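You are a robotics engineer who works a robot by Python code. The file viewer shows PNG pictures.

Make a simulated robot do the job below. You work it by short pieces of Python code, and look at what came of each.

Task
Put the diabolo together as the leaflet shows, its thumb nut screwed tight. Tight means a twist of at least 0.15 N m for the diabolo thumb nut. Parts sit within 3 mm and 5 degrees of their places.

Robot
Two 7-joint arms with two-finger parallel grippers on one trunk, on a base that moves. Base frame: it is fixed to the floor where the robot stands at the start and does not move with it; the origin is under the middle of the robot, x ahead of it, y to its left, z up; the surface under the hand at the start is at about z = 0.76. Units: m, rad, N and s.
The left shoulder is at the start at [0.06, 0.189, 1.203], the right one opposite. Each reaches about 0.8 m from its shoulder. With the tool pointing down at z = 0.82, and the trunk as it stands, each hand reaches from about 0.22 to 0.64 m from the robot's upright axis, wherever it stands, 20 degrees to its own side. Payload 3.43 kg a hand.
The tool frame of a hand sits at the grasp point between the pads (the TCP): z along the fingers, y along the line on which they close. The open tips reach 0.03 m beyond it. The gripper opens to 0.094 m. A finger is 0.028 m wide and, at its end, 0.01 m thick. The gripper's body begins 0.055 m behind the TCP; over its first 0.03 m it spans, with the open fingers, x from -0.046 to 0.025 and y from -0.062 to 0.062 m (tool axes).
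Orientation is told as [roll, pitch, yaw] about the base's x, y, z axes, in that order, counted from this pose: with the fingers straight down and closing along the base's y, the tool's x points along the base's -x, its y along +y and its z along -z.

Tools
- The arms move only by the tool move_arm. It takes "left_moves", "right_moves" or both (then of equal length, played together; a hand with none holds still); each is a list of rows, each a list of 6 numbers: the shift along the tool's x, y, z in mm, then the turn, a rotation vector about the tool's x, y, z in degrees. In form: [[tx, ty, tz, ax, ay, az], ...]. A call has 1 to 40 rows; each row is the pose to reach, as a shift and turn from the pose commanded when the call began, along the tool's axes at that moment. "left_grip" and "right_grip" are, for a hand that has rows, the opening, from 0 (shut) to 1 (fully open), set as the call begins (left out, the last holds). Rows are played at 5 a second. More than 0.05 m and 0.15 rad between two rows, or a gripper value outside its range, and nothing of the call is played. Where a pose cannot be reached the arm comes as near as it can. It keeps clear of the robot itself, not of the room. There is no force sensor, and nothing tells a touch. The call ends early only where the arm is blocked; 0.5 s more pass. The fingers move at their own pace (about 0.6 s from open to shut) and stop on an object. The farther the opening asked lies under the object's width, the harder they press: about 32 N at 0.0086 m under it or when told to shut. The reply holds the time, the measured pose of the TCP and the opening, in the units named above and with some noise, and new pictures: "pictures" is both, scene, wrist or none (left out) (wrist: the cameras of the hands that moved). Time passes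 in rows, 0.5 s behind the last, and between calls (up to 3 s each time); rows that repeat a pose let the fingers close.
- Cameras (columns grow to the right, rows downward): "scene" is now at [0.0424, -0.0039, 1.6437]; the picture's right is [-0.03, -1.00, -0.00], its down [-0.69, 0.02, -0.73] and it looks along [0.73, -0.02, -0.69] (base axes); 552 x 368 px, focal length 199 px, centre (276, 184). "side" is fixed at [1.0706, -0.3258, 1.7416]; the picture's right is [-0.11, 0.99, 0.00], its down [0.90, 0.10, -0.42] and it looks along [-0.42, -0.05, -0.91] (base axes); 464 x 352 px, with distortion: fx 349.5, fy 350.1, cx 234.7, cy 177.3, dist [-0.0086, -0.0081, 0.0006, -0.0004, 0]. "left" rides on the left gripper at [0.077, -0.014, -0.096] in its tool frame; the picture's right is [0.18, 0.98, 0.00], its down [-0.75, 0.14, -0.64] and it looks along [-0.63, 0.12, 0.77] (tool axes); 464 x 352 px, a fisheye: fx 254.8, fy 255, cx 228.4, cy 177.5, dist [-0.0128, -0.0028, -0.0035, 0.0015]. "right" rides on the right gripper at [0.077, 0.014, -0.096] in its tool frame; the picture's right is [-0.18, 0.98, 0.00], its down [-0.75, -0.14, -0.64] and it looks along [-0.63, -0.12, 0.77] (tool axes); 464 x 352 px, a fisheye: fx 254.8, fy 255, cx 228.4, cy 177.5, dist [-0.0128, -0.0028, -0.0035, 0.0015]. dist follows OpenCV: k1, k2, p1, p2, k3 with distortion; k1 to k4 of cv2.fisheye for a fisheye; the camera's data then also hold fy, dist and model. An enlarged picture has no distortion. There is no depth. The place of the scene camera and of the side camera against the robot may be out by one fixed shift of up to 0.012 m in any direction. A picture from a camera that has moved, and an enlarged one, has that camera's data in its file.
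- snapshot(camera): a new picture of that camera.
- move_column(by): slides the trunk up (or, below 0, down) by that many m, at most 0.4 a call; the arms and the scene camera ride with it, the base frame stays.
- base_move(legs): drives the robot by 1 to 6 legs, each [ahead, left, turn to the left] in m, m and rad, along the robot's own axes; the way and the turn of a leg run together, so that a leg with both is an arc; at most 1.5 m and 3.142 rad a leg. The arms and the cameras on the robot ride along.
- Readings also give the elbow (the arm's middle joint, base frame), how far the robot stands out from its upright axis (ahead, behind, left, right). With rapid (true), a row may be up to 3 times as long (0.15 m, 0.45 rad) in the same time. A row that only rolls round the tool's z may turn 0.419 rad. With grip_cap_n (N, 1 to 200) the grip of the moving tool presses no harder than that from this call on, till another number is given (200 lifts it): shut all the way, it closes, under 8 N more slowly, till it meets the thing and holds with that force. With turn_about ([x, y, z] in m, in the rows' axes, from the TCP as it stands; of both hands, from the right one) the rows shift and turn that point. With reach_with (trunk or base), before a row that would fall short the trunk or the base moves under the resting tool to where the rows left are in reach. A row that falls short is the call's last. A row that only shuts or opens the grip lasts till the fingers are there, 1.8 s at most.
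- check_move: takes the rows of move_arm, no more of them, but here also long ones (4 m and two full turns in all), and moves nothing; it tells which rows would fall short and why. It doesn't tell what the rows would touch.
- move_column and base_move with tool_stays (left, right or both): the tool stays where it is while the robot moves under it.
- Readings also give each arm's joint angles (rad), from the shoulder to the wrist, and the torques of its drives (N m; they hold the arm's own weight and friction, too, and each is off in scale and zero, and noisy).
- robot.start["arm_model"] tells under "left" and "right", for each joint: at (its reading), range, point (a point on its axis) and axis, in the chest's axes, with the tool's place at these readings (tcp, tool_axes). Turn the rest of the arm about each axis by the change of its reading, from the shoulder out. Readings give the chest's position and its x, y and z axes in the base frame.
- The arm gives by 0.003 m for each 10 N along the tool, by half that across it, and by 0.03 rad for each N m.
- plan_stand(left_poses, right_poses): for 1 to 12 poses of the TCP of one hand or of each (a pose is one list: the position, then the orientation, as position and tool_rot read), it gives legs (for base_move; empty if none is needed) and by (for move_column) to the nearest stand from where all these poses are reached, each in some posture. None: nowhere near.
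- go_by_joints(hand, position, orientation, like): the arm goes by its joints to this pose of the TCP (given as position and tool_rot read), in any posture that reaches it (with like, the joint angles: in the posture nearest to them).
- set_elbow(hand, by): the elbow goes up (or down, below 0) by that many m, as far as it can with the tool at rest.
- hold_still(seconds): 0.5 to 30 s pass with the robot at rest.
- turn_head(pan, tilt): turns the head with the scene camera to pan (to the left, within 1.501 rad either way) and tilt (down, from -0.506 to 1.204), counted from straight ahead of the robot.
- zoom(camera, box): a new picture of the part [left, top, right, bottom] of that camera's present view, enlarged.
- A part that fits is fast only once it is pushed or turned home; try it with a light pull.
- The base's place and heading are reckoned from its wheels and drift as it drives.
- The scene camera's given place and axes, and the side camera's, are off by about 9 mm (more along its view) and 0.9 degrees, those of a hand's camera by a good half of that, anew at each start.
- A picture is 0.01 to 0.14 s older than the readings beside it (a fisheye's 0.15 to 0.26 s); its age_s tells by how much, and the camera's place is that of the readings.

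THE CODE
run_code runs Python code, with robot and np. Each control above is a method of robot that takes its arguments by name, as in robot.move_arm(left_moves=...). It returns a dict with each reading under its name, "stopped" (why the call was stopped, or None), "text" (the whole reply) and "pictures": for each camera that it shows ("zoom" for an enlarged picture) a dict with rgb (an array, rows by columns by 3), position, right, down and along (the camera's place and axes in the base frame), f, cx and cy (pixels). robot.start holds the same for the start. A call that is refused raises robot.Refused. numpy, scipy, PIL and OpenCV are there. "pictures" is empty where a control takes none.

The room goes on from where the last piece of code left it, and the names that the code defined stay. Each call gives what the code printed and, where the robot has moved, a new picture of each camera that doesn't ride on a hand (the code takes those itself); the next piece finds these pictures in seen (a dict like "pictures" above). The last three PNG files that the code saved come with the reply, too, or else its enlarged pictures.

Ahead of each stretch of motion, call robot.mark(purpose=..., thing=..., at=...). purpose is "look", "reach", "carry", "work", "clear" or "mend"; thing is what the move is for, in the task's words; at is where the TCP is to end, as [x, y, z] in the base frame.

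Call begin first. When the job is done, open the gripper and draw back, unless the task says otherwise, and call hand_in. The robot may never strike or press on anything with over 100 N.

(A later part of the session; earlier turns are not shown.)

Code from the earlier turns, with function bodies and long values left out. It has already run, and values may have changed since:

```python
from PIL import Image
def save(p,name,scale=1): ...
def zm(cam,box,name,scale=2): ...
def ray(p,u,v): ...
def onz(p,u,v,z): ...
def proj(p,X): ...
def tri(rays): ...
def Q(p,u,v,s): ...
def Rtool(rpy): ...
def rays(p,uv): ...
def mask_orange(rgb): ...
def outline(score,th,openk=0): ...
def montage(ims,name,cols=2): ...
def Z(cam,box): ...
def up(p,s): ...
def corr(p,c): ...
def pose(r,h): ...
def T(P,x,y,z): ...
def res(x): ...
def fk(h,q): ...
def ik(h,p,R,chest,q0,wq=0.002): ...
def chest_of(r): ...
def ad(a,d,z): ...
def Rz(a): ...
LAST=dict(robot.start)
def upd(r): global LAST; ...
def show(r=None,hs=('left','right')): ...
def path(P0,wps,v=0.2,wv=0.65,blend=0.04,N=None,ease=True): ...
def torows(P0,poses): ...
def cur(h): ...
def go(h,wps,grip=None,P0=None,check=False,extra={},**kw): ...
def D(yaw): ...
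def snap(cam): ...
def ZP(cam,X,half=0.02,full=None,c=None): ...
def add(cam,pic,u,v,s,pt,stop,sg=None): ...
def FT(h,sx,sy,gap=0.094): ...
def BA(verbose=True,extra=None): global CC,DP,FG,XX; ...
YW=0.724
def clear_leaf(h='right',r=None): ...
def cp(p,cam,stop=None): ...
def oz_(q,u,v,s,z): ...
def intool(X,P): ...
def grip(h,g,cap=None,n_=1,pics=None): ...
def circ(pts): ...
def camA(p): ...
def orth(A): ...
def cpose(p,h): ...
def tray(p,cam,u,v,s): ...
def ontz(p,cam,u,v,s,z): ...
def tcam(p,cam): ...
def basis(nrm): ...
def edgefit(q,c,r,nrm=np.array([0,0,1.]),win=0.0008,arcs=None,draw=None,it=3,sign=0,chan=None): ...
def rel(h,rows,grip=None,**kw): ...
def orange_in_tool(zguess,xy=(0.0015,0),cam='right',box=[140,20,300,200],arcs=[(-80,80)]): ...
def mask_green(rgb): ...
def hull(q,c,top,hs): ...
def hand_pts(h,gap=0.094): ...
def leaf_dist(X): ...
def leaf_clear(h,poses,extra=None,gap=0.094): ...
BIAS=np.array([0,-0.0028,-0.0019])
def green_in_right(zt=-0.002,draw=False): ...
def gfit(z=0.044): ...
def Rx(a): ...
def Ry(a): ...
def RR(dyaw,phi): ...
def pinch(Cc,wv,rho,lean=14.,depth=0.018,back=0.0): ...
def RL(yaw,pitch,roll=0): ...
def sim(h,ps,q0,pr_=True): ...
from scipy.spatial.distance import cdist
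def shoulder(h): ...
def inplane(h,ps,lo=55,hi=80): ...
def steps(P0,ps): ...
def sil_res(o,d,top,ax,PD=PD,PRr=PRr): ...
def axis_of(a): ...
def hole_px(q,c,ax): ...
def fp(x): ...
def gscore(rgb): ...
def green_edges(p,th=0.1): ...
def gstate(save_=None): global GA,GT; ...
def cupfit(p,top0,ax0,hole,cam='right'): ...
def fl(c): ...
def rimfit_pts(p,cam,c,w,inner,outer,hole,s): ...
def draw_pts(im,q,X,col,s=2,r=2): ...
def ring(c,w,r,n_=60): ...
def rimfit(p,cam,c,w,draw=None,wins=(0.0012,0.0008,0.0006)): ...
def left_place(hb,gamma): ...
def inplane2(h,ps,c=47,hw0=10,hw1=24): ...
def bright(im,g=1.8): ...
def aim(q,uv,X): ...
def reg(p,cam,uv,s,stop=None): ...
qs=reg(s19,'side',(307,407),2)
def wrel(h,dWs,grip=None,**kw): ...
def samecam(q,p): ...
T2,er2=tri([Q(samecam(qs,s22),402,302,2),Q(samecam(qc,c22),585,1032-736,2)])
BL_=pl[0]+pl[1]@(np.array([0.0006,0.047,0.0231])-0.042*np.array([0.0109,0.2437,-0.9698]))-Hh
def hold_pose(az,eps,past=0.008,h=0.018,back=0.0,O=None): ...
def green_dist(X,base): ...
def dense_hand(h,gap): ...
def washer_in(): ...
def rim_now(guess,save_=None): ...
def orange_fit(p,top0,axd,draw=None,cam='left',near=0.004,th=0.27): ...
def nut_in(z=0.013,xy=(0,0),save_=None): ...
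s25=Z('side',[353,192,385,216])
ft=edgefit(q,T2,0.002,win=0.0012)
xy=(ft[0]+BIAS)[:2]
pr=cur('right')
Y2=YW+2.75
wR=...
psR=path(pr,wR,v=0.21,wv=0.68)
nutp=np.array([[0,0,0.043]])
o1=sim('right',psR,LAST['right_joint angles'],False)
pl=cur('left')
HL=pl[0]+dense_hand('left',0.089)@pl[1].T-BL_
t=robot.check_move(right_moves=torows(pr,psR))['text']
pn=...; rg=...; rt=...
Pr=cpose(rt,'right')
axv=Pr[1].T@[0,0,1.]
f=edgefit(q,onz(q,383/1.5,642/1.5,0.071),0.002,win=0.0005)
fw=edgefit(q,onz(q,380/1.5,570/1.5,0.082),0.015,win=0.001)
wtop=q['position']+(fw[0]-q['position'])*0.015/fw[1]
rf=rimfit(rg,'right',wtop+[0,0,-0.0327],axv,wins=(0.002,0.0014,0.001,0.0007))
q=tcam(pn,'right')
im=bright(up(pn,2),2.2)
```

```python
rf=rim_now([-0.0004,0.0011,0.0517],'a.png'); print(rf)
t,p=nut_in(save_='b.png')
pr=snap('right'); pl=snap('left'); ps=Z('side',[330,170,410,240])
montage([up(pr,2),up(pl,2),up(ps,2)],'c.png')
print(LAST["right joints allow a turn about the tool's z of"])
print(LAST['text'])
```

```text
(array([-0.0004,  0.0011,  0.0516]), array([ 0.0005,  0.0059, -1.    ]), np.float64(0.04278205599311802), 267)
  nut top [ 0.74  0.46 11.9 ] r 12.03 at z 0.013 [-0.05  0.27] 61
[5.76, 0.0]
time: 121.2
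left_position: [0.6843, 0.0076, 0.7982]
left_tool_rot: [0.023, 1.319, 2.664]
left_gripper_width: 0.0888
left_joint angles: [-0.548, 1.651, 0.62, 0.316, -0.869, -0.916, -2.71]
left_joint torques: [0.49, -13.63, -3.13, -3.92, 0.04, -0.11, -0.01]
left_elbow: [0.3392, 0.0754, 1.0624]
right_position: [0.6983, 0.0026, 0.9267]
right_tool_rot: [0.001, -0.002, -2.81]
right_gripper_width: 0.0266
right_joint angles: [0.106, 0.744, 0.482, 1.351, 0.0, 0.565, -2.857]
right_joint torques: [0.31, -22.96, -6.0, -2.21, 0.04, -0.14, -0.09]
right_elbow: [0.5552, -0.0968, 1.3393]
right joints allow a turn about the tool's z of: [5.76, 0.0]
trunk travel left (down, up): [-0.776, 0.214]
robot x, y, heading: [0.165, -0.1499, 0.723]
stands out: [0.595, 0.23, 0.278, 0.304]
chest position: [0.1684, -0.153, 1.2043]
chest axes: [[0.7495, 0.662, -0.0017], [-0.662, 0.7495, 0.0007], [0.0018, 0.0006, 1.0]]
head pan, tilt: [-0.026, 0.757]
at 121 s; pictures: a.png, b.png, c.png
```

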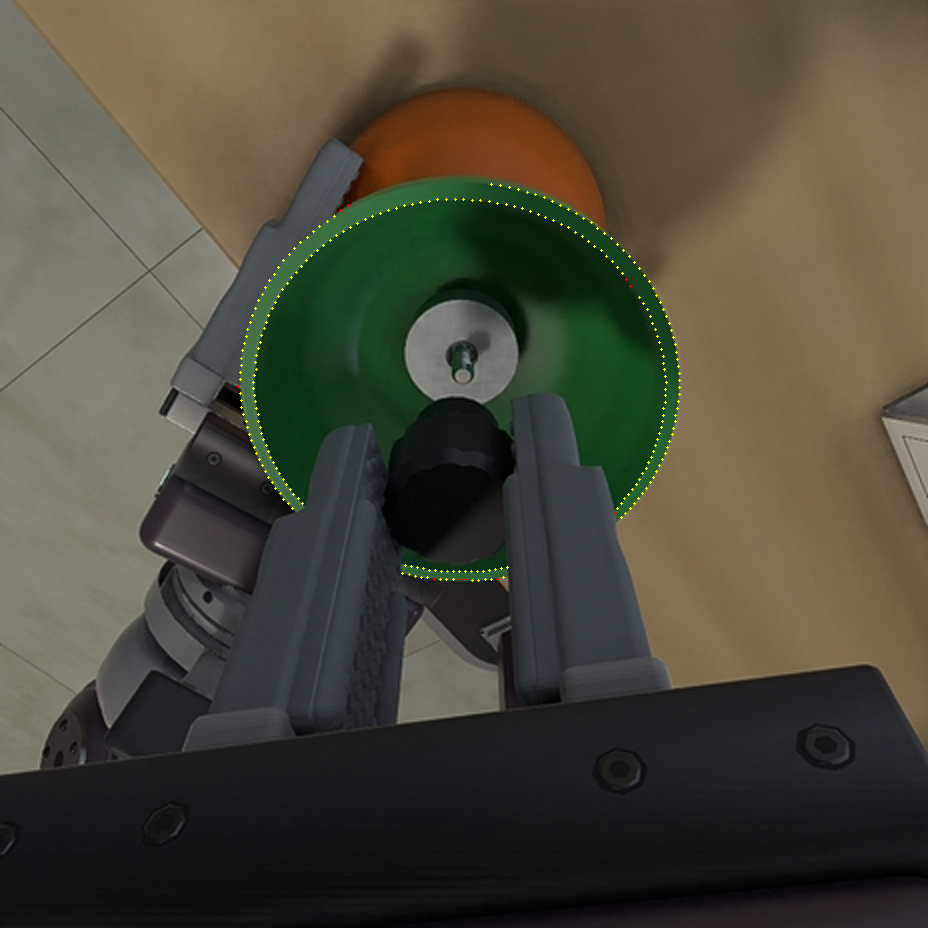

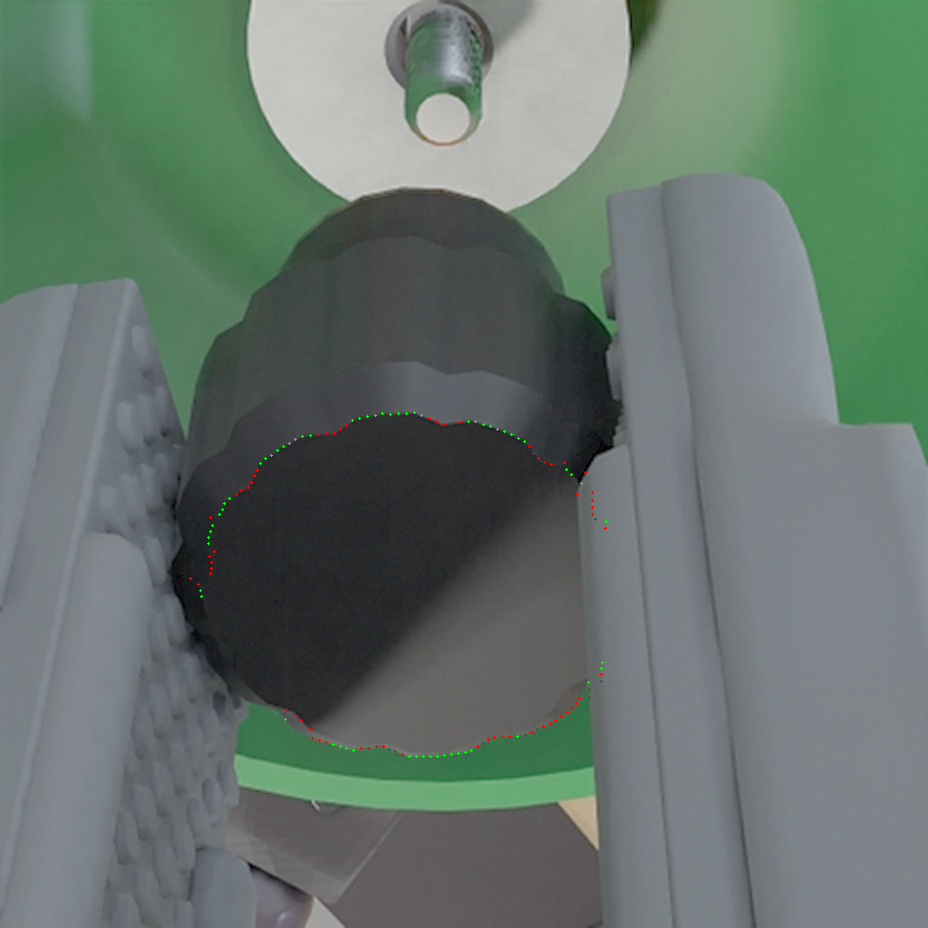

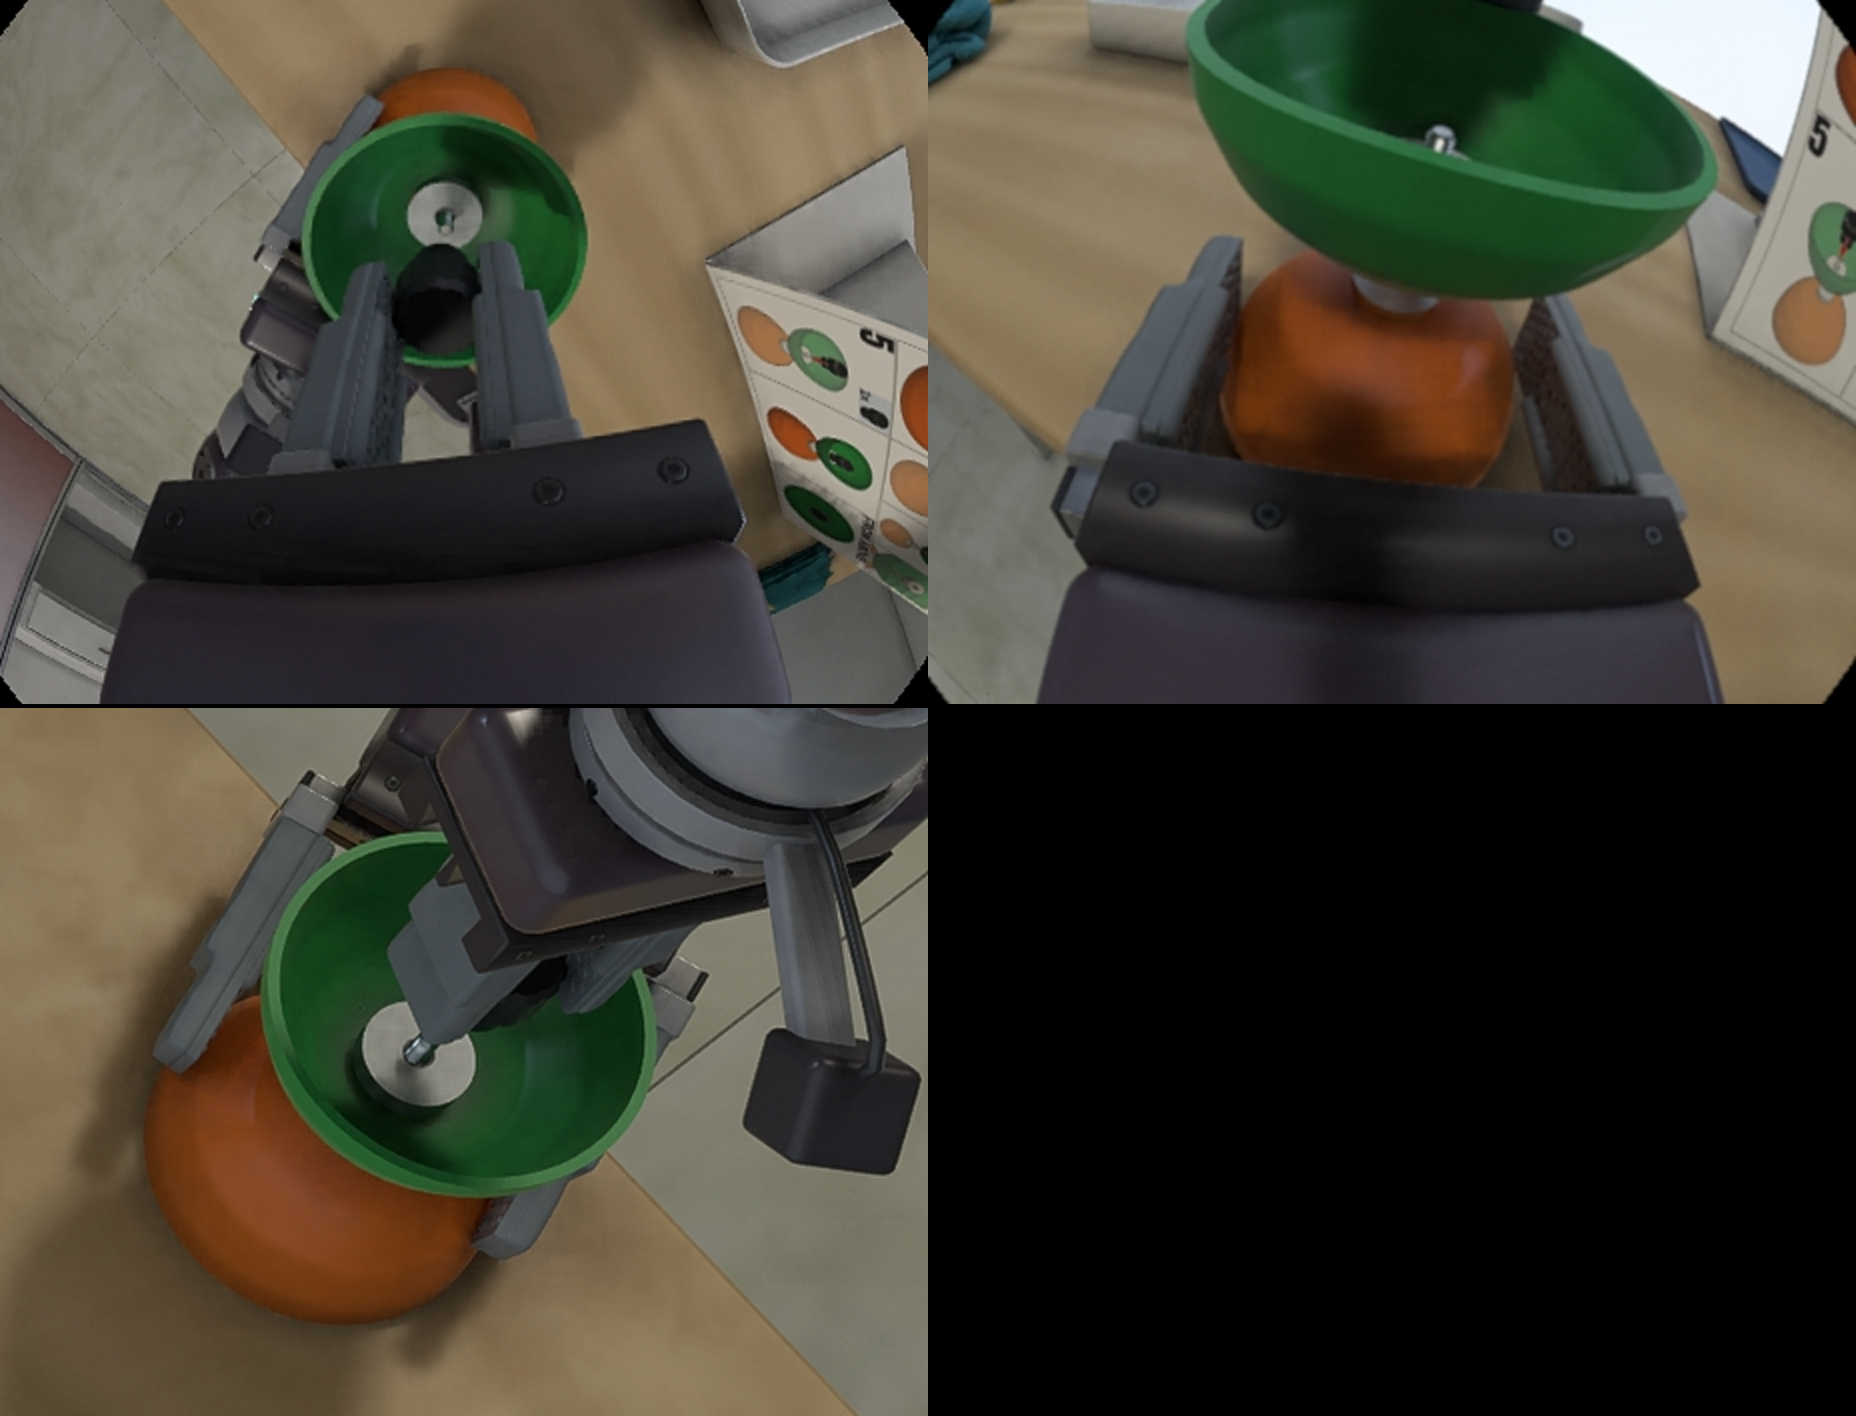

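```python
robot.mark(purpose='carry',thing='thumb nut',at=[0.699,0.002,0.9007])
r=rel('right',[[0.15,0.7,10,0,0,0],[0.2,0.9,20,0,0,0],[0.2,0.9,26,0,0,0]])
show()
rf=rim_now([-0.0005,0.0002,0.0257],'a.png'); print(rf)
t,p=nut_in(save_='b.png')
pl=Z('left',[215,25,295,105]); Image.fromarray(bright(up(pl,2))).save('c.png')
```

```text
t 122.2 stopped None base [0.165, -0.1499, 0.721] chest z 1.2043
  left [0.6843 0.0076 0.7982] ad [0.5105 0.4556] rot [0.023, 1.319, 2.664] w 0.0888 
     q [-0.548, 1.651, 0.62, 0.318, -0.869, -0.916, -2.71] tq [0.25, -12.92, -3.14, -3.64, -0.1, -0.11, -0.04]
  right [ 0.6979 -0.0002  0.8997] ad [0.5153 0.4705] rot [0.001, -0.004, -2.81] w 0.0266 
     q [0.11, 0.808, 0.496, 1.314, 0.0, 0.525, -2.859] tq [0.23, -23.01, -5.99, -2.22, -0.01, -0.14, -0.03]
(array([-0.    ,  0.0007,  0.0247]), array([ 0.0026,  0.006 , -1.    ]), np.float64(0.04302319133757393), 262)
  nut top [ 0.7   0.46 11.96] r 12.02 at z 0.013 [-0.04  0.28] 54
at 122 s; pictures: scene, side, a.png, b.png, c.png
```

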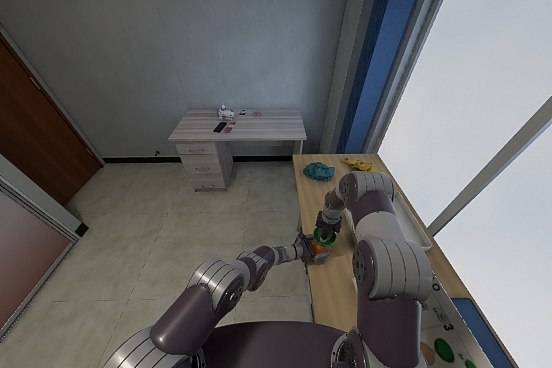

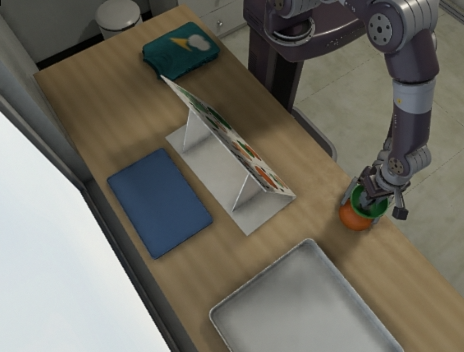

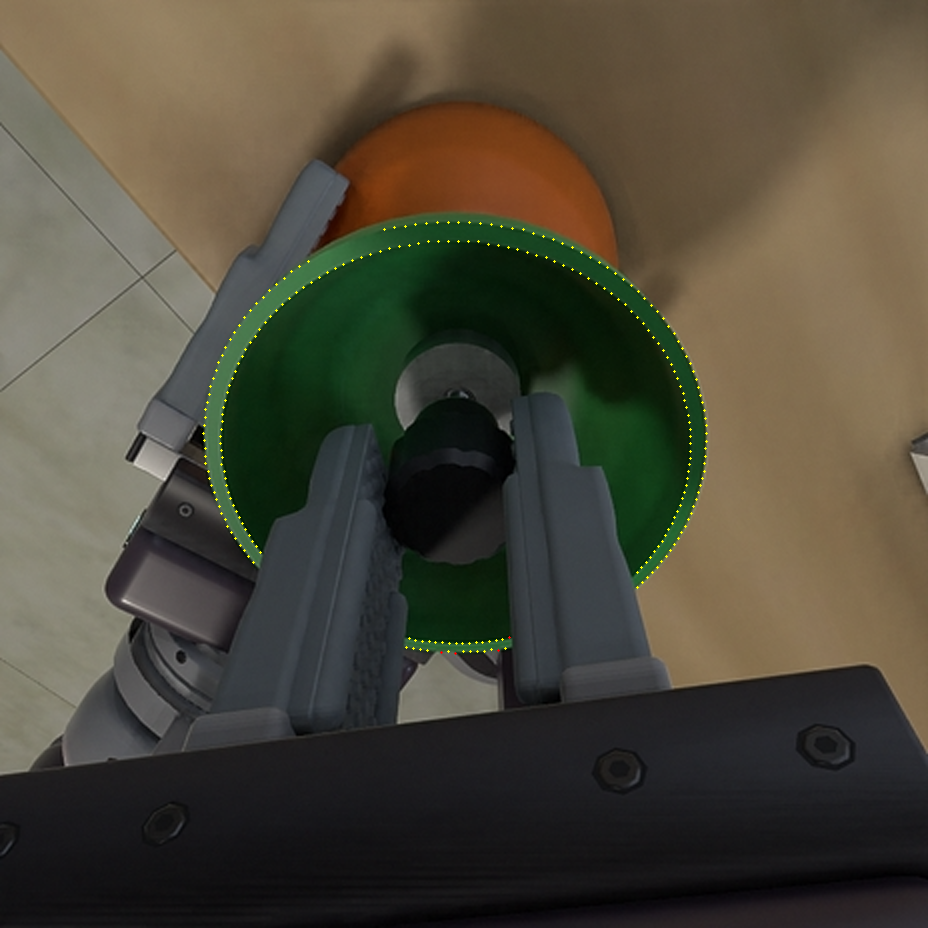

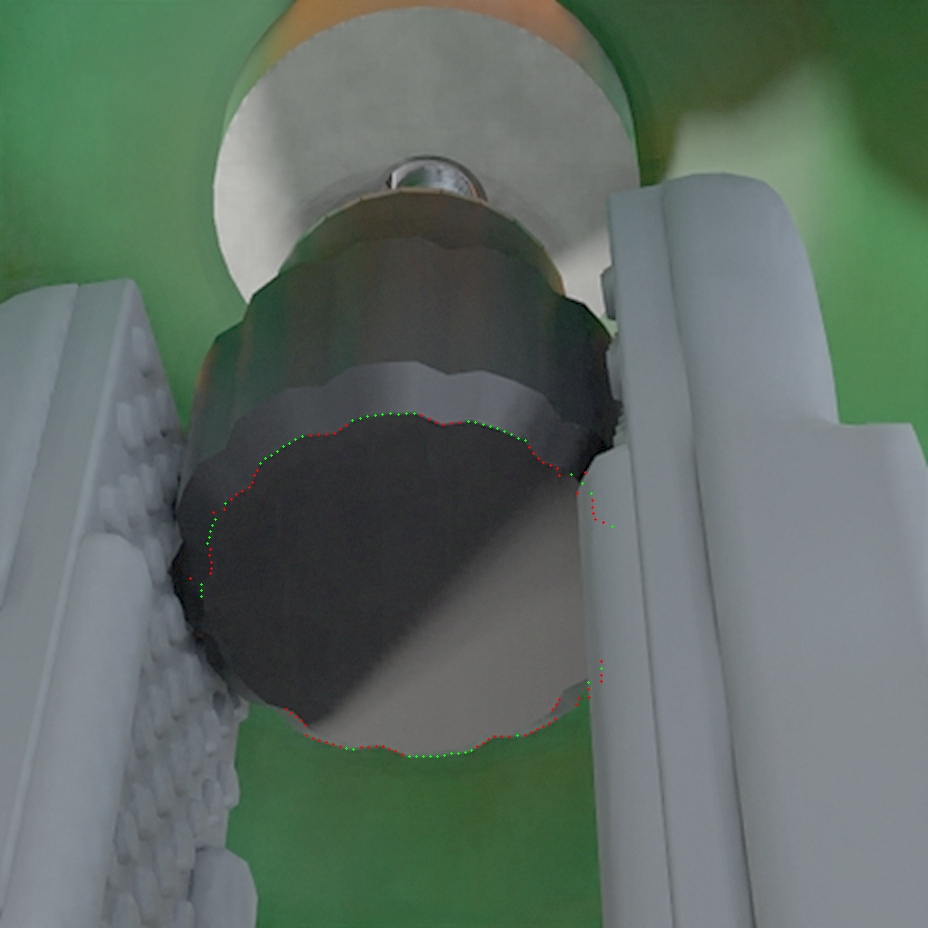

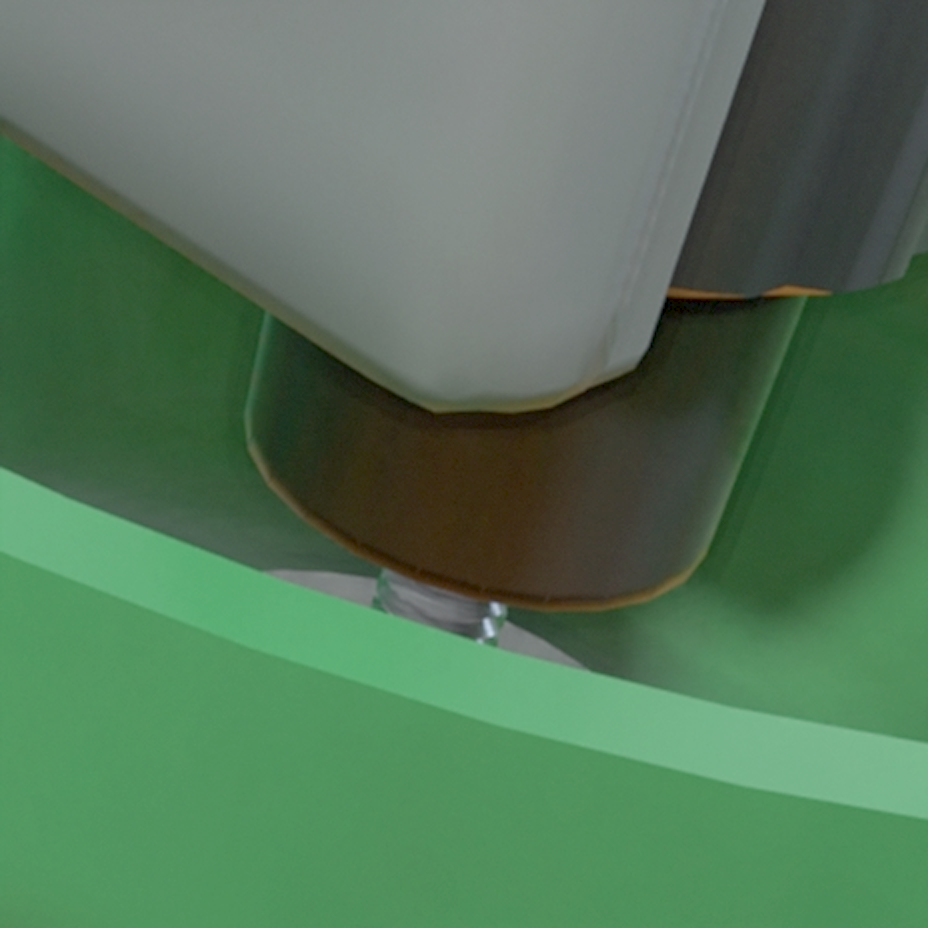

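```python
q=tcam(p,'right'); im=bright(up(p,2))
f=edgefit(q,np.array([0,0.0005,0.0578]),0.0145,win=0.0015,arcs=[(-85,85)]); f=edgefit(q,f[0],f[1],win=0.0006,arcs=[(-85,85)],draw=im); print('washer',f)
f2=edgefit(q,np.array([0,0.0002,0.0432]),0.010,win=0.0008,arcs=[(-60,50)],draw=im); print('neck',f2)
Image.fromarray(im).save('a.png')
Rr=cur('right')[1]; print('left cam right dir in right tool',Rr.T@np.array(pl['right']),'along',Rr.T@np.array(pl['along']))
```

```text
washer (array([0.0003, 0.0005, 0.0578]), np.float64(0.015039115918906557), 2.865994367669009e-05, 66, array([[108.3822, 115.6071],
       [107.9594, 112.2632],
       [107.0983, 108.9235],
       [107.0738, 105.5436],
       [107.0384, 102.1643],
       [106.9909,  98.7763],
       [107.0746,  95.3842],
       [107.0032,  91.9547],
       [107.4948,  88.5814],
       [108.1185,  85.2259],
       [108.7318,  81.86  ],
       [109.0532,  78.4   ],
       [110.0752,  75.1012],
       [110.9487,  71.7451],
       [112.0949,  68.4613],
       [113.6459,  65.3232],
       [115.0505,  62.1227],
       [116.7171,  59.0302],
       [118.2448,  55.8574],
       [120.0317,  52.8013],
       [121.8163,  49.725 ],
       [123.9761,  46.8638],
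       [126.1296,  43.991 ],
       [128.7554,  41.4555],
       [131.1325,  38.7375],
       [133.1745,  35.7087],
       [138.9239,  31.063 ],
       [141.7307,  28.6775],
       [144.2488,  25.9402],
       [147.4525,  23.9589],
       [150.4655,  21.7378],
       [153.6595,  19.734 ],
       [156.9376,  17.8363],
       [160.2199,  15.9222],
       [163.7984,  14.4994],
       [167.2968,  12.9398],
       [170.6787,  11.0996],
       [174.4299,  10.0393],
       [178.1154,   8.8355],
       [181.8517,   7.7552],
       [185.6735,   6.9393],
       [240.2803,   7.0613],
       [244.1242,   7.9149],
       [247.8885,   9.0321],
       [251.6571,  10.1385],
       [255.1525,  11.8974],
       [258.8719,  13.1137],
       [262.413 ,  14.7102],
       [265.6697,  16.7952],
       [269.4399,  17.9978],
       [272.5279,  20.2916],
       [275.7646,  22.3238],
       [279.0056,  24.3447],
       [281.8825,  26.801 ],
       [284.944 ,  29.019 ],
       [287.9159,  31.3355],
       [290.5826,  33.9465],
       [293.0285,  36.7302],
       [295.8038,  39.2107],
       [298.0184,  42.1356],
       [300.8205,  44.6119],
       [302.678 ,  47.7493],
       [304.525 ,  50.85  ],
       [306.4953,  53.8501],
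       [308.731 ,  56.7036],
       [310.0678,  60.0119]]))
neck (array([-0.0007, -0.    ,  0.0432]), np.float64(0.0101968646962426), 4.7750772345897614e-05, 46, array([[137.0445, 138.8065],
       [138.8049, 136.8802],
       [139.886 , 134.6976],
       [141.0572, 132.5486],
       [142.3173, 130.436 ],
       [143.8432, 128.4638],
       [145.099 , 126.332 ],
       [146.4469, 124.2342],
       [147.886 , 122.1736],
       [149.2527, 120.0306],
       [151.3481, 118.4308],
       [153.9606, 117.3037],
       [156.0069, 115.7343],
       [157.8297, 113.951 ],
       [159.7326, 112.2213],
       [161.7136, 110.5477],
       [163.6449, 108.7787],
       [166.1412, 107.6972],
       [168.4449, 106.3781],
       [170.8048, 105.1326],
       [173.3183, 104.1311],
       [175.6803, 102.869 ],
       [178.1022, 101.6796],
       [180.3397, 100.0325],
       [183.2611,  99.8871],
       [185.8307,  98.9328],
       [188.625 ,  98.6106],
       [191.2643,  97.8237],
       [193.9439,  97.1198],
       [196.5868,  96.1234],
       [202.2558,  96.0904],
       [205.0672,  96.1146],
       [207.8637,  96.0375],
       [210.6633,  96.0491],
       [213.4623,  96.1496],
       [216.3054,  95.769 ],
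       [230.1346,  98.2319],
       [232.654 ,  99.4904],
       [235.3719, 100.103 ],
       [237.9946, 100.9797],
       [243.0343, 103.1467],
       [245.5268, 104.2598],
       [247.8692, 105.614 ],
       [250.3653, 106.7138],
       [252.7051, 108.0511],
       [255.109 , 109.3059]]))
left cam right dir in right tool [-0.6945  0.6961 -0.1817] along [0.3073 0.5153 0.8   ]
at 122 s; pictures: a.png
```

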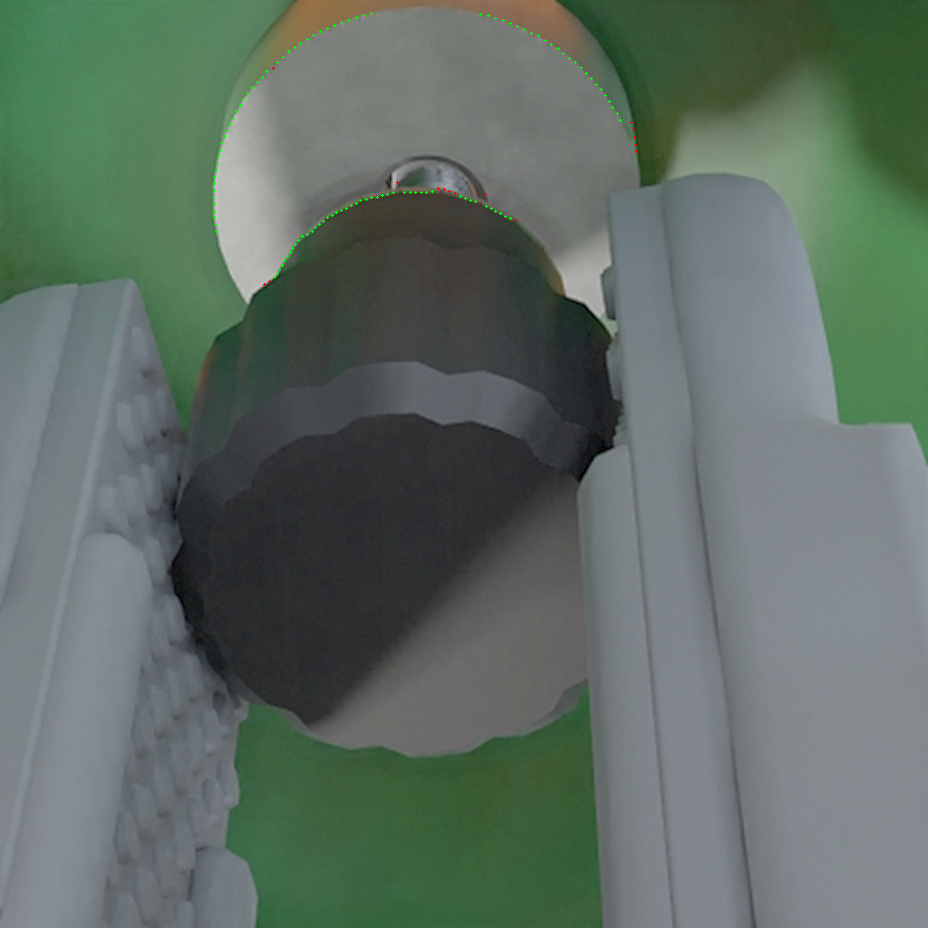

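```python
robot.mark(purpose='carry',thing='thumb nut',at=[0.699,0.001,0.895])
r=rel('right',[[0.7,0.55,1.0,0,0,0],[0.7,0.55,3,0,0,0],[0.7,0.55,5,0,0,0]])
show()
rf=rim_now([-0.0005,0.0002,0.021]); print(rf)
t,p=nut_in(save_='b.png')
pl=Z('left',[215,25,295,105]); Image.fromarray(bright(up(pl,2))).save('c.png')
```

```text
t 123.2 stopped None base [0.165, -0.1499, 0.721] chest z 1.2043
  left [0.6843 0.0077 0.7982] ad [0.5105 0.4555] rot [0.023, 1.319, 2.664] w 0.0888 
     q [-0.548, 1.651, 0.62, 0.316, -0.869, -0.918, -2.71] tq [0.32, -14.28, -3.0, -3.89, -0.13, -0.1, -0.03]
  right [ 0.698  -0.0004  0.8932] ad [0.5152 0.4707] rot [0.001, -0.002, -2.81] w 0.0266 
     q [0.11, 0.822, 0.497, 1.306, -0.002, 0.517, -2.857] tq [0.03, -22.13, -5.86, -2.37, 0.02, -0.05, -0.06]
(array([-0.0001,  0.0001,  0.0183]), array([-0.0301, -0.0022, -0.9995]), np.float64(0.09446114633872987), 208)
  nut top [ 0.64  0.42 12.05] r 12.01 at z 0.013 [-0.05  0.26] 56
at 123 s; pictures: scene, side, b.png, c.png
```

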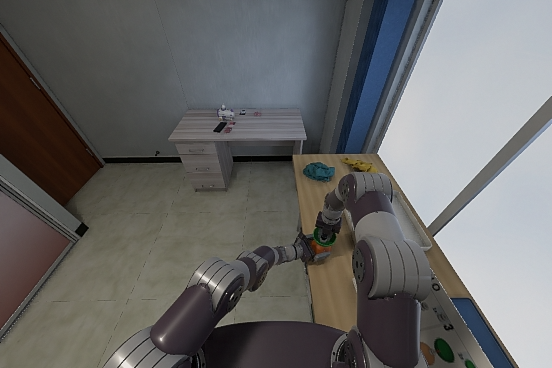

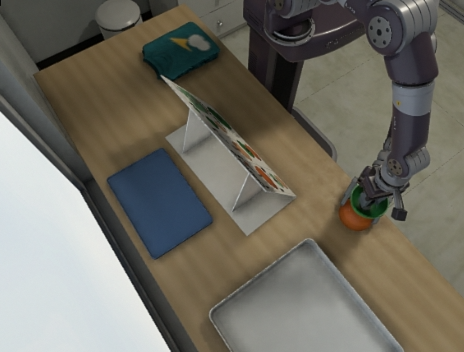

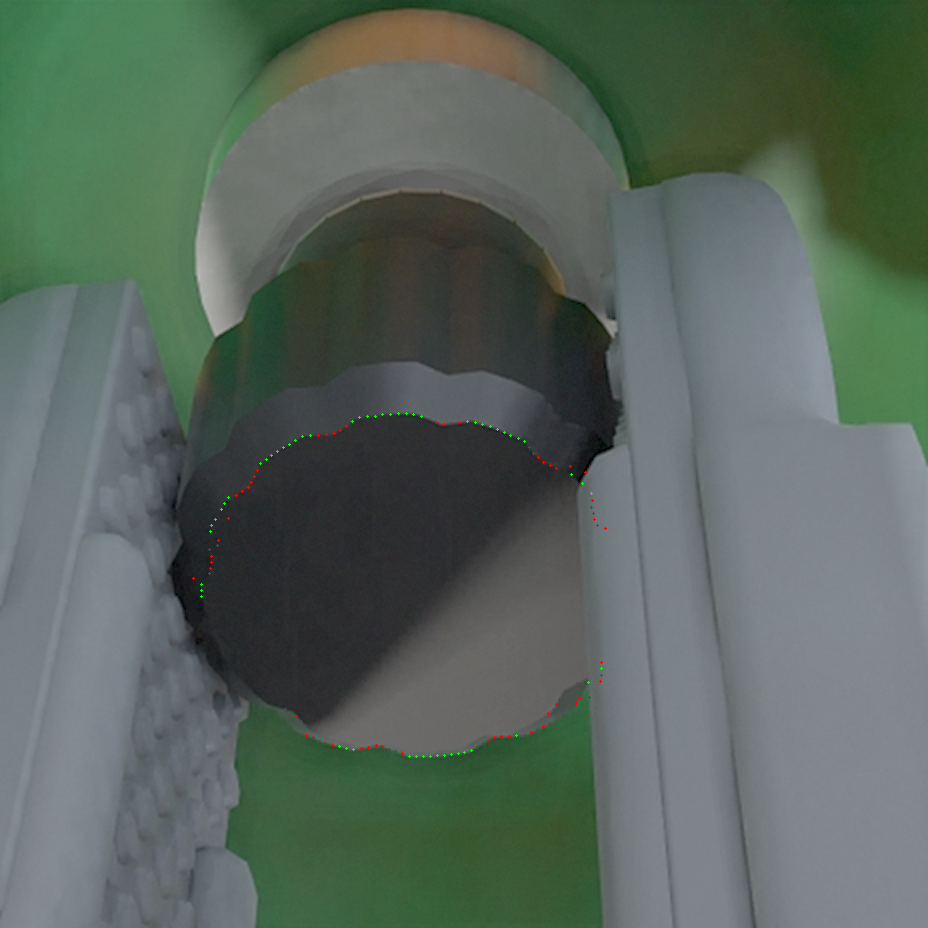

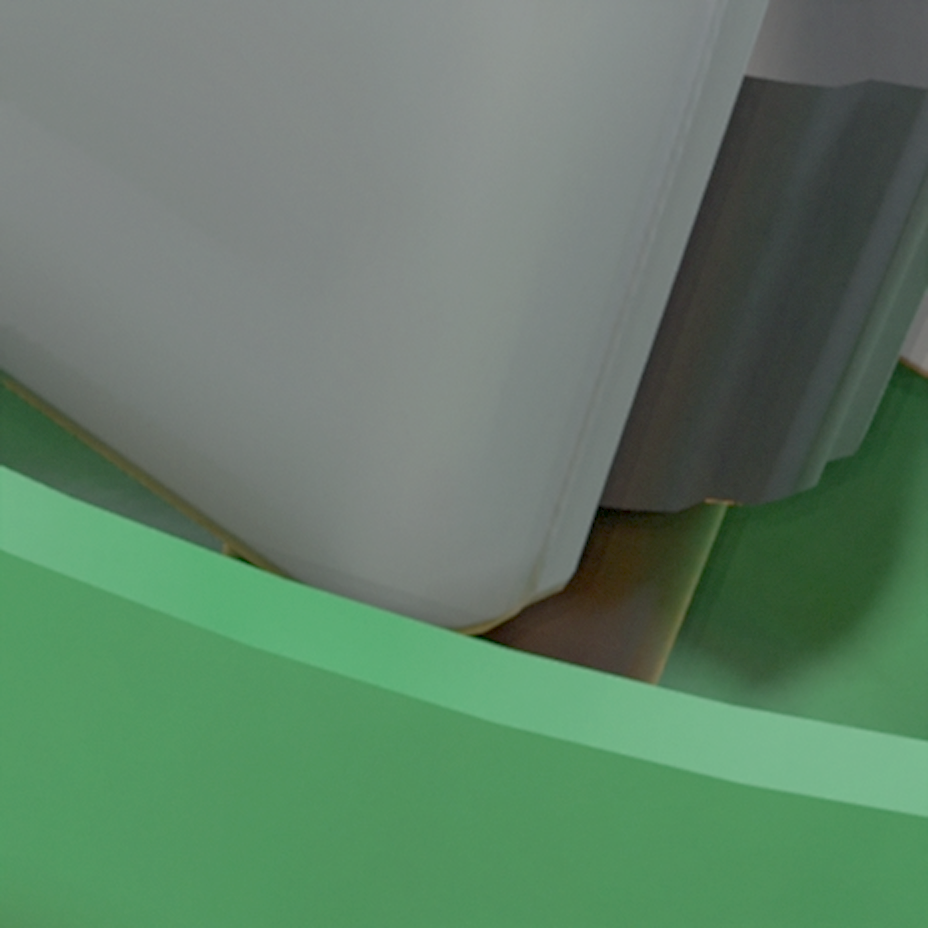

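```python
WR=0.01504
def washer_now(z,xy=(0,0),save_=None,p=None):
    p=p or Z('right',[180,100,270,190]); q=tcam(p,'right'); im=bright(up(p,2)); c=np.r_[xy,z]
    f=edgefit(q,c,WR,win=0.0014,arcs=[(-95,60)]); f=edgefit(q,f[0],f[1],win=0.0005,arcs=[(-95,60)],draw=im)
    t=q['position']+(f[0]-q['position'])*WR/f[1]
    if save_: Image.fromarray(im).save(save_)
    print('  washer',np.round(t*1000,2),'at z',z,np.round(f[0][:2]*1000,2),round(f[1]*1000,2),f[3]); return t
washer_now(0.0515,save_='a.png')
rf=rim_now([-0.0002,0.0001,0.0185],'b.png'); print(rf)
```

```text
washer [-0.05 -0.3  50.64] at z 0.0515 [-0.52 -0.41] 15.12 72
(array([-0.0003,  0.    ,  0.0174]), array([ 0.0043,  0.0066, -1.    ]), np.float64(0.041049508636353114), 262)
at 123 s; pictures: a.png, b.png
```

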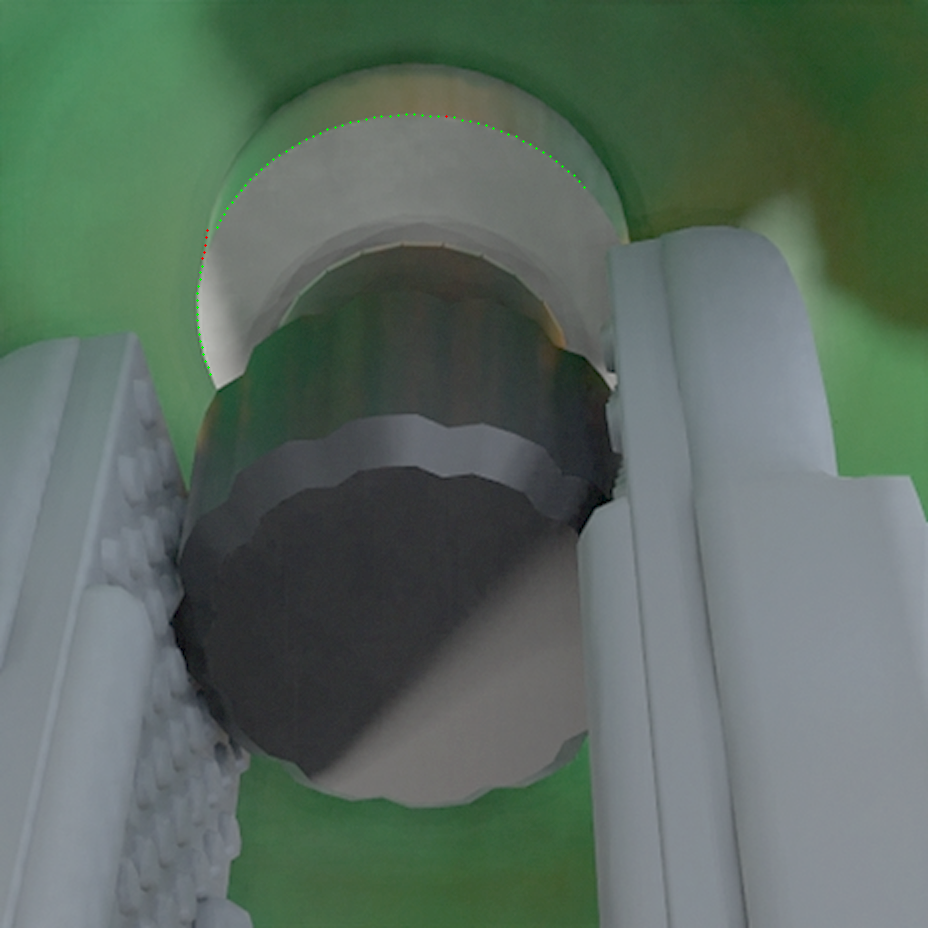

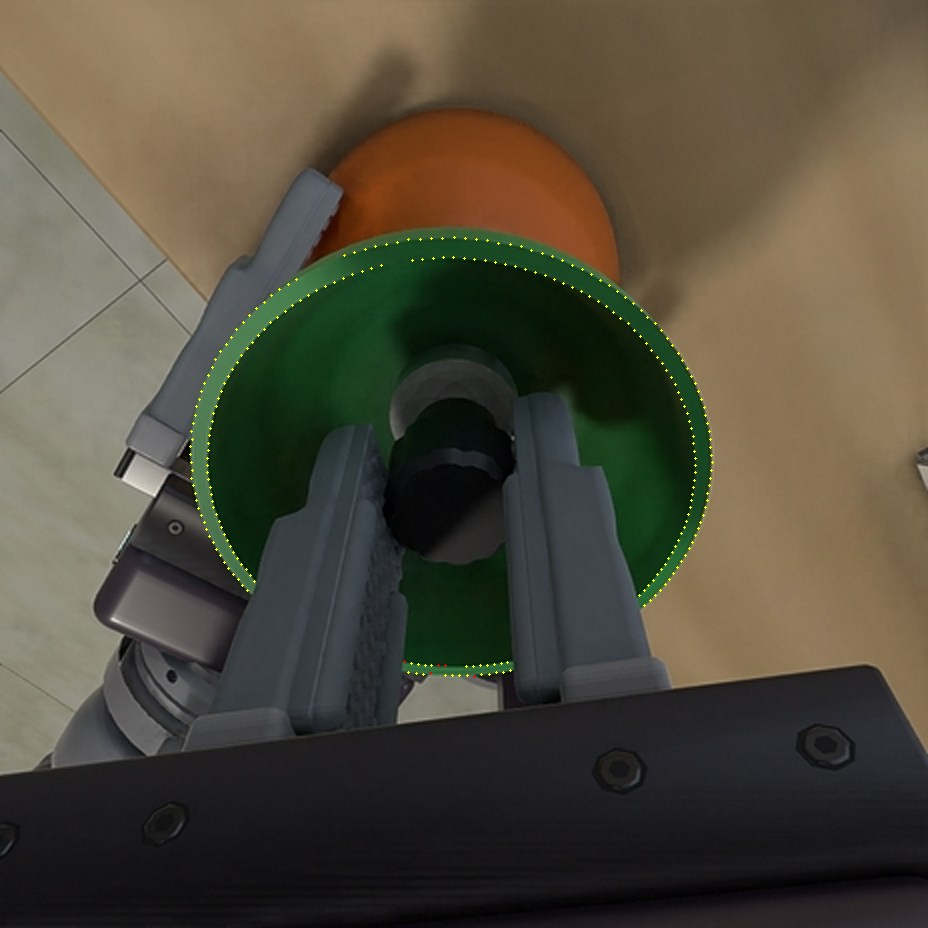

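```python
robot.mark(purpose='work',thing='thumb nut',at=[0.698,0.0,0.891])
rows=[[0,0,2.5,0,0,0]]+[[0,0,2.5,0,0,a] for a in np.linspace(0,326,15)[1:]]
c=robot.check_move(right_moves=rows); print(c['text'][:600])
```

```text
every row is in reach
at 123 s; pictures: scene, side
```

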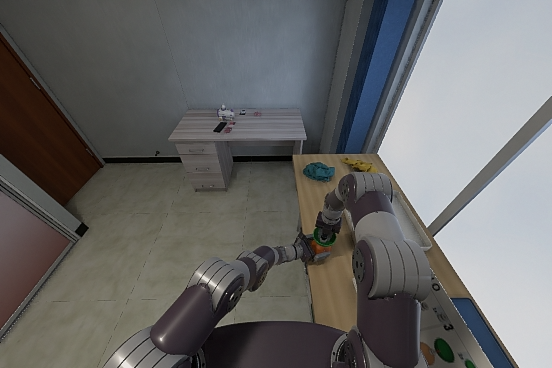

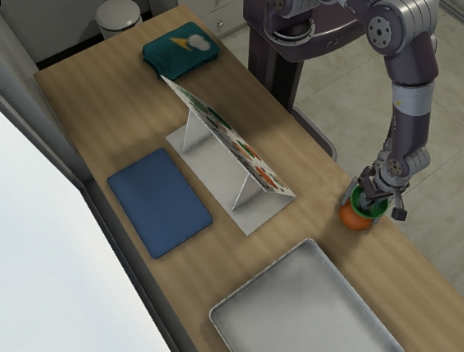

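```python
robot.mark(purpose='work',thing='thumb nut',at=[0.698,0.0,0.891])
r=rel('right',rows)
show(); print(r["right joints allow a turn about the tool's z of"])
rf=rim_now([-0.0002,0.0001,0.0155],'a.png'); print(rf)
t,p=nut_in(save_='b.png'); washer_now(rf[0][2]+0.033)
```

```text
t 126.6 stopped None base [0.165, -0.1499, 0.721] chest z 1.2043
  left [0.6843 0.0077 0.7983] ad [0.5105 0.4555] rot [0.019, 1.318, 2.659] w 0.0887 
     q [-0.548, 1.651, 0.621, 0.316, -0.867, -0.918, -2.712] tq [0.27, -13.18, -3.29, -4.0, -0.07, -0.08, -0.01]
  right [0.6988 0.0004 0.8924] ad [0.5163 0.4707] rot [0.0, -0.001, -2.218] w 0.0266 
     q [0.11, 0.82, 0.511, 1.293, -0.003, 0.517, 2.834] tq [-0.16, -20.29, -4.59, -1.05, 0.19, 0.59, -0.07]
[0.175, -5.76]
(array([-0.0005, -0.0001,  0.015 ]), array([ 0.0031,  0.0047, -1.    ]), np.float64(0.05933829005829935), 260)
  nut top [-0.28  0.09 13.65] r 11.85 at z 0.013 [0.19 0.2 ] 61
  washer [-0.4  -0.23 48.55] at z 0.04801355259734728 [-0.11 -0.16] 14.99 67
at 127 s; pictures: scene, side, a.png, b.png
```

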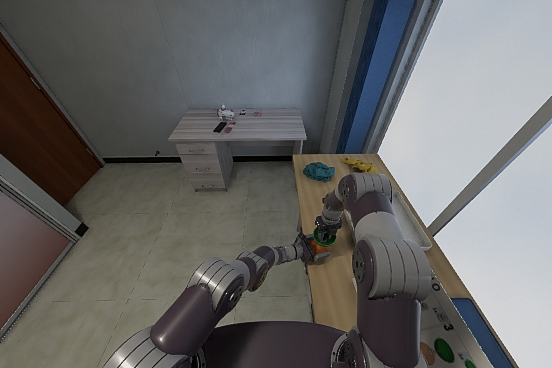

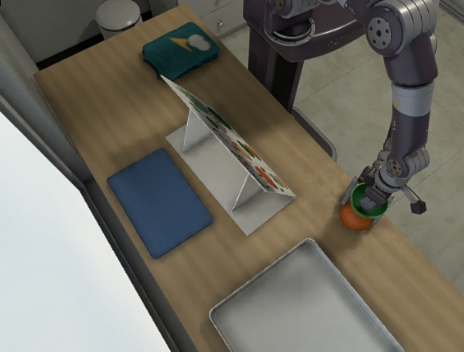

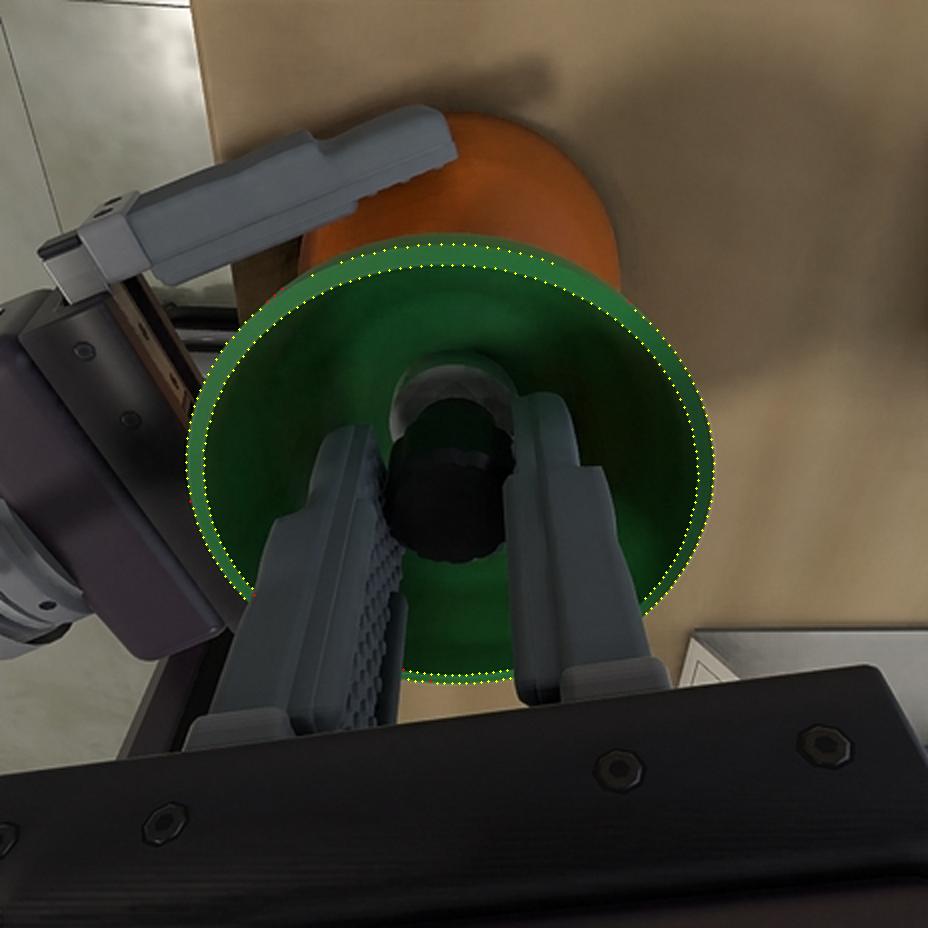

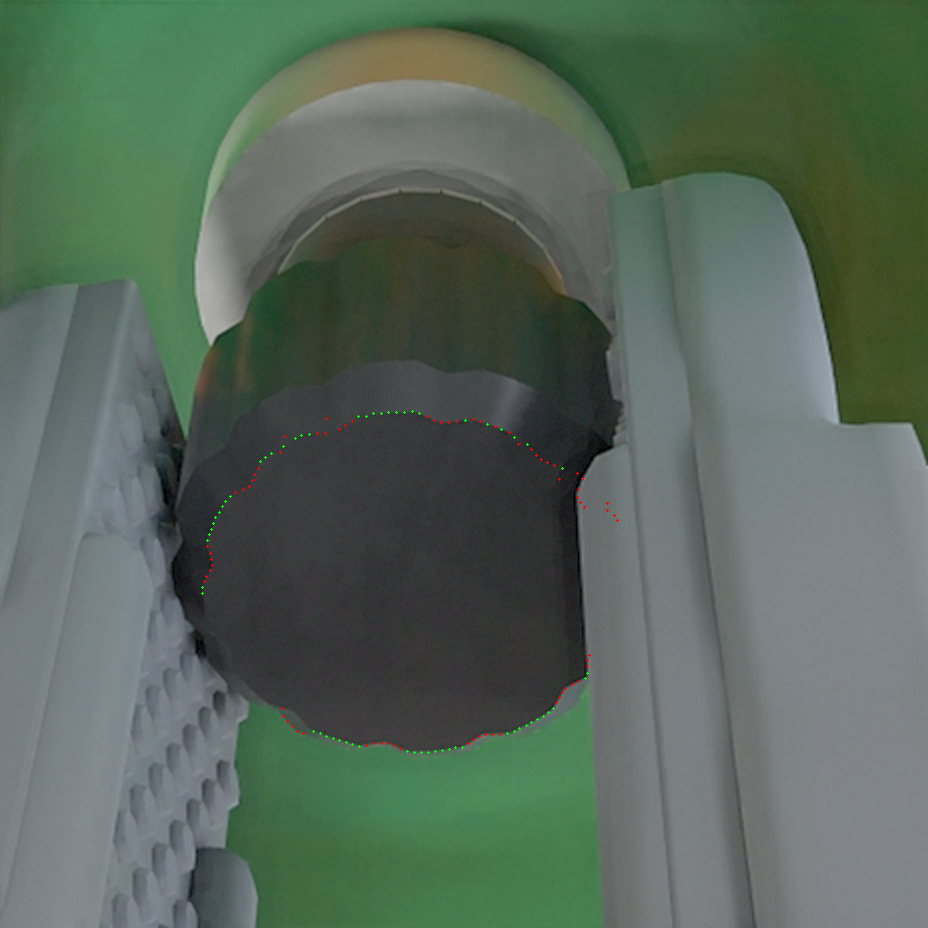

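```python
robot.mark(purpose='work',thing='thumb nut',at=[0.698,0.0,0.891])
back=[[0,0,0,0,0,0]]+[[0,0,0,0,0,-a] for a in np.linspace(0,326,15)[1:]]
r=rel('right',back,grip=0.38)
show(); print(r["right joints allow a turn about the tool's z of"])
rf=rim_now([-0.0002,0.0001,0.0140],'a.png'); print(rf)
t,p=nut_in(0.012,save_='b.png'); washer_now(rf[0][2]+0.033)
```

```text
t 130.4 stopped None base [0.165, -0.1499, 0.721] chest z 1.2043
  left [0.6844 0.0078 0.7983] ad [0.5107 0.4555] rot [0.019, 1.318, 2.659] w 0.0887 
     q [-0.548, 1.653, 0.62, 0.316, -0.869, -0.918, -2.71] tq [0.36, -13.45, -3.18, -3.57, -0.23, -0.15, 0.05]
  right [ 0.6993 -0.0006  0.8922] ad [0.516  0.4718] rot [0.003, -0.002, -2.806] w 0.0358 
     q [0.108, 0.819, 0.517, 1.288, -0.007, 0.518, -2.855] tq [0.05, -22.72, -5.93, -2.24, 0.05, -0.06, -0.07]
[5.76, 0.0]
(array([-0.0001, -0.0002,  0.0146]), array([ 0.0044,  0.0084, -1.    ]), np.float64(0.03883141388789576), 260)
  nut top [ 0.54  0.22 12.99] r 11.81 at z 0.012 [1.24 0.39] 64
  washer [ 0.18 -0.53 47.79] at z 0.04760292194445826 [ 0.28 -0.5 ] 15.02 72
at 130 s; pictures: scene, side, a.png, b.png
```

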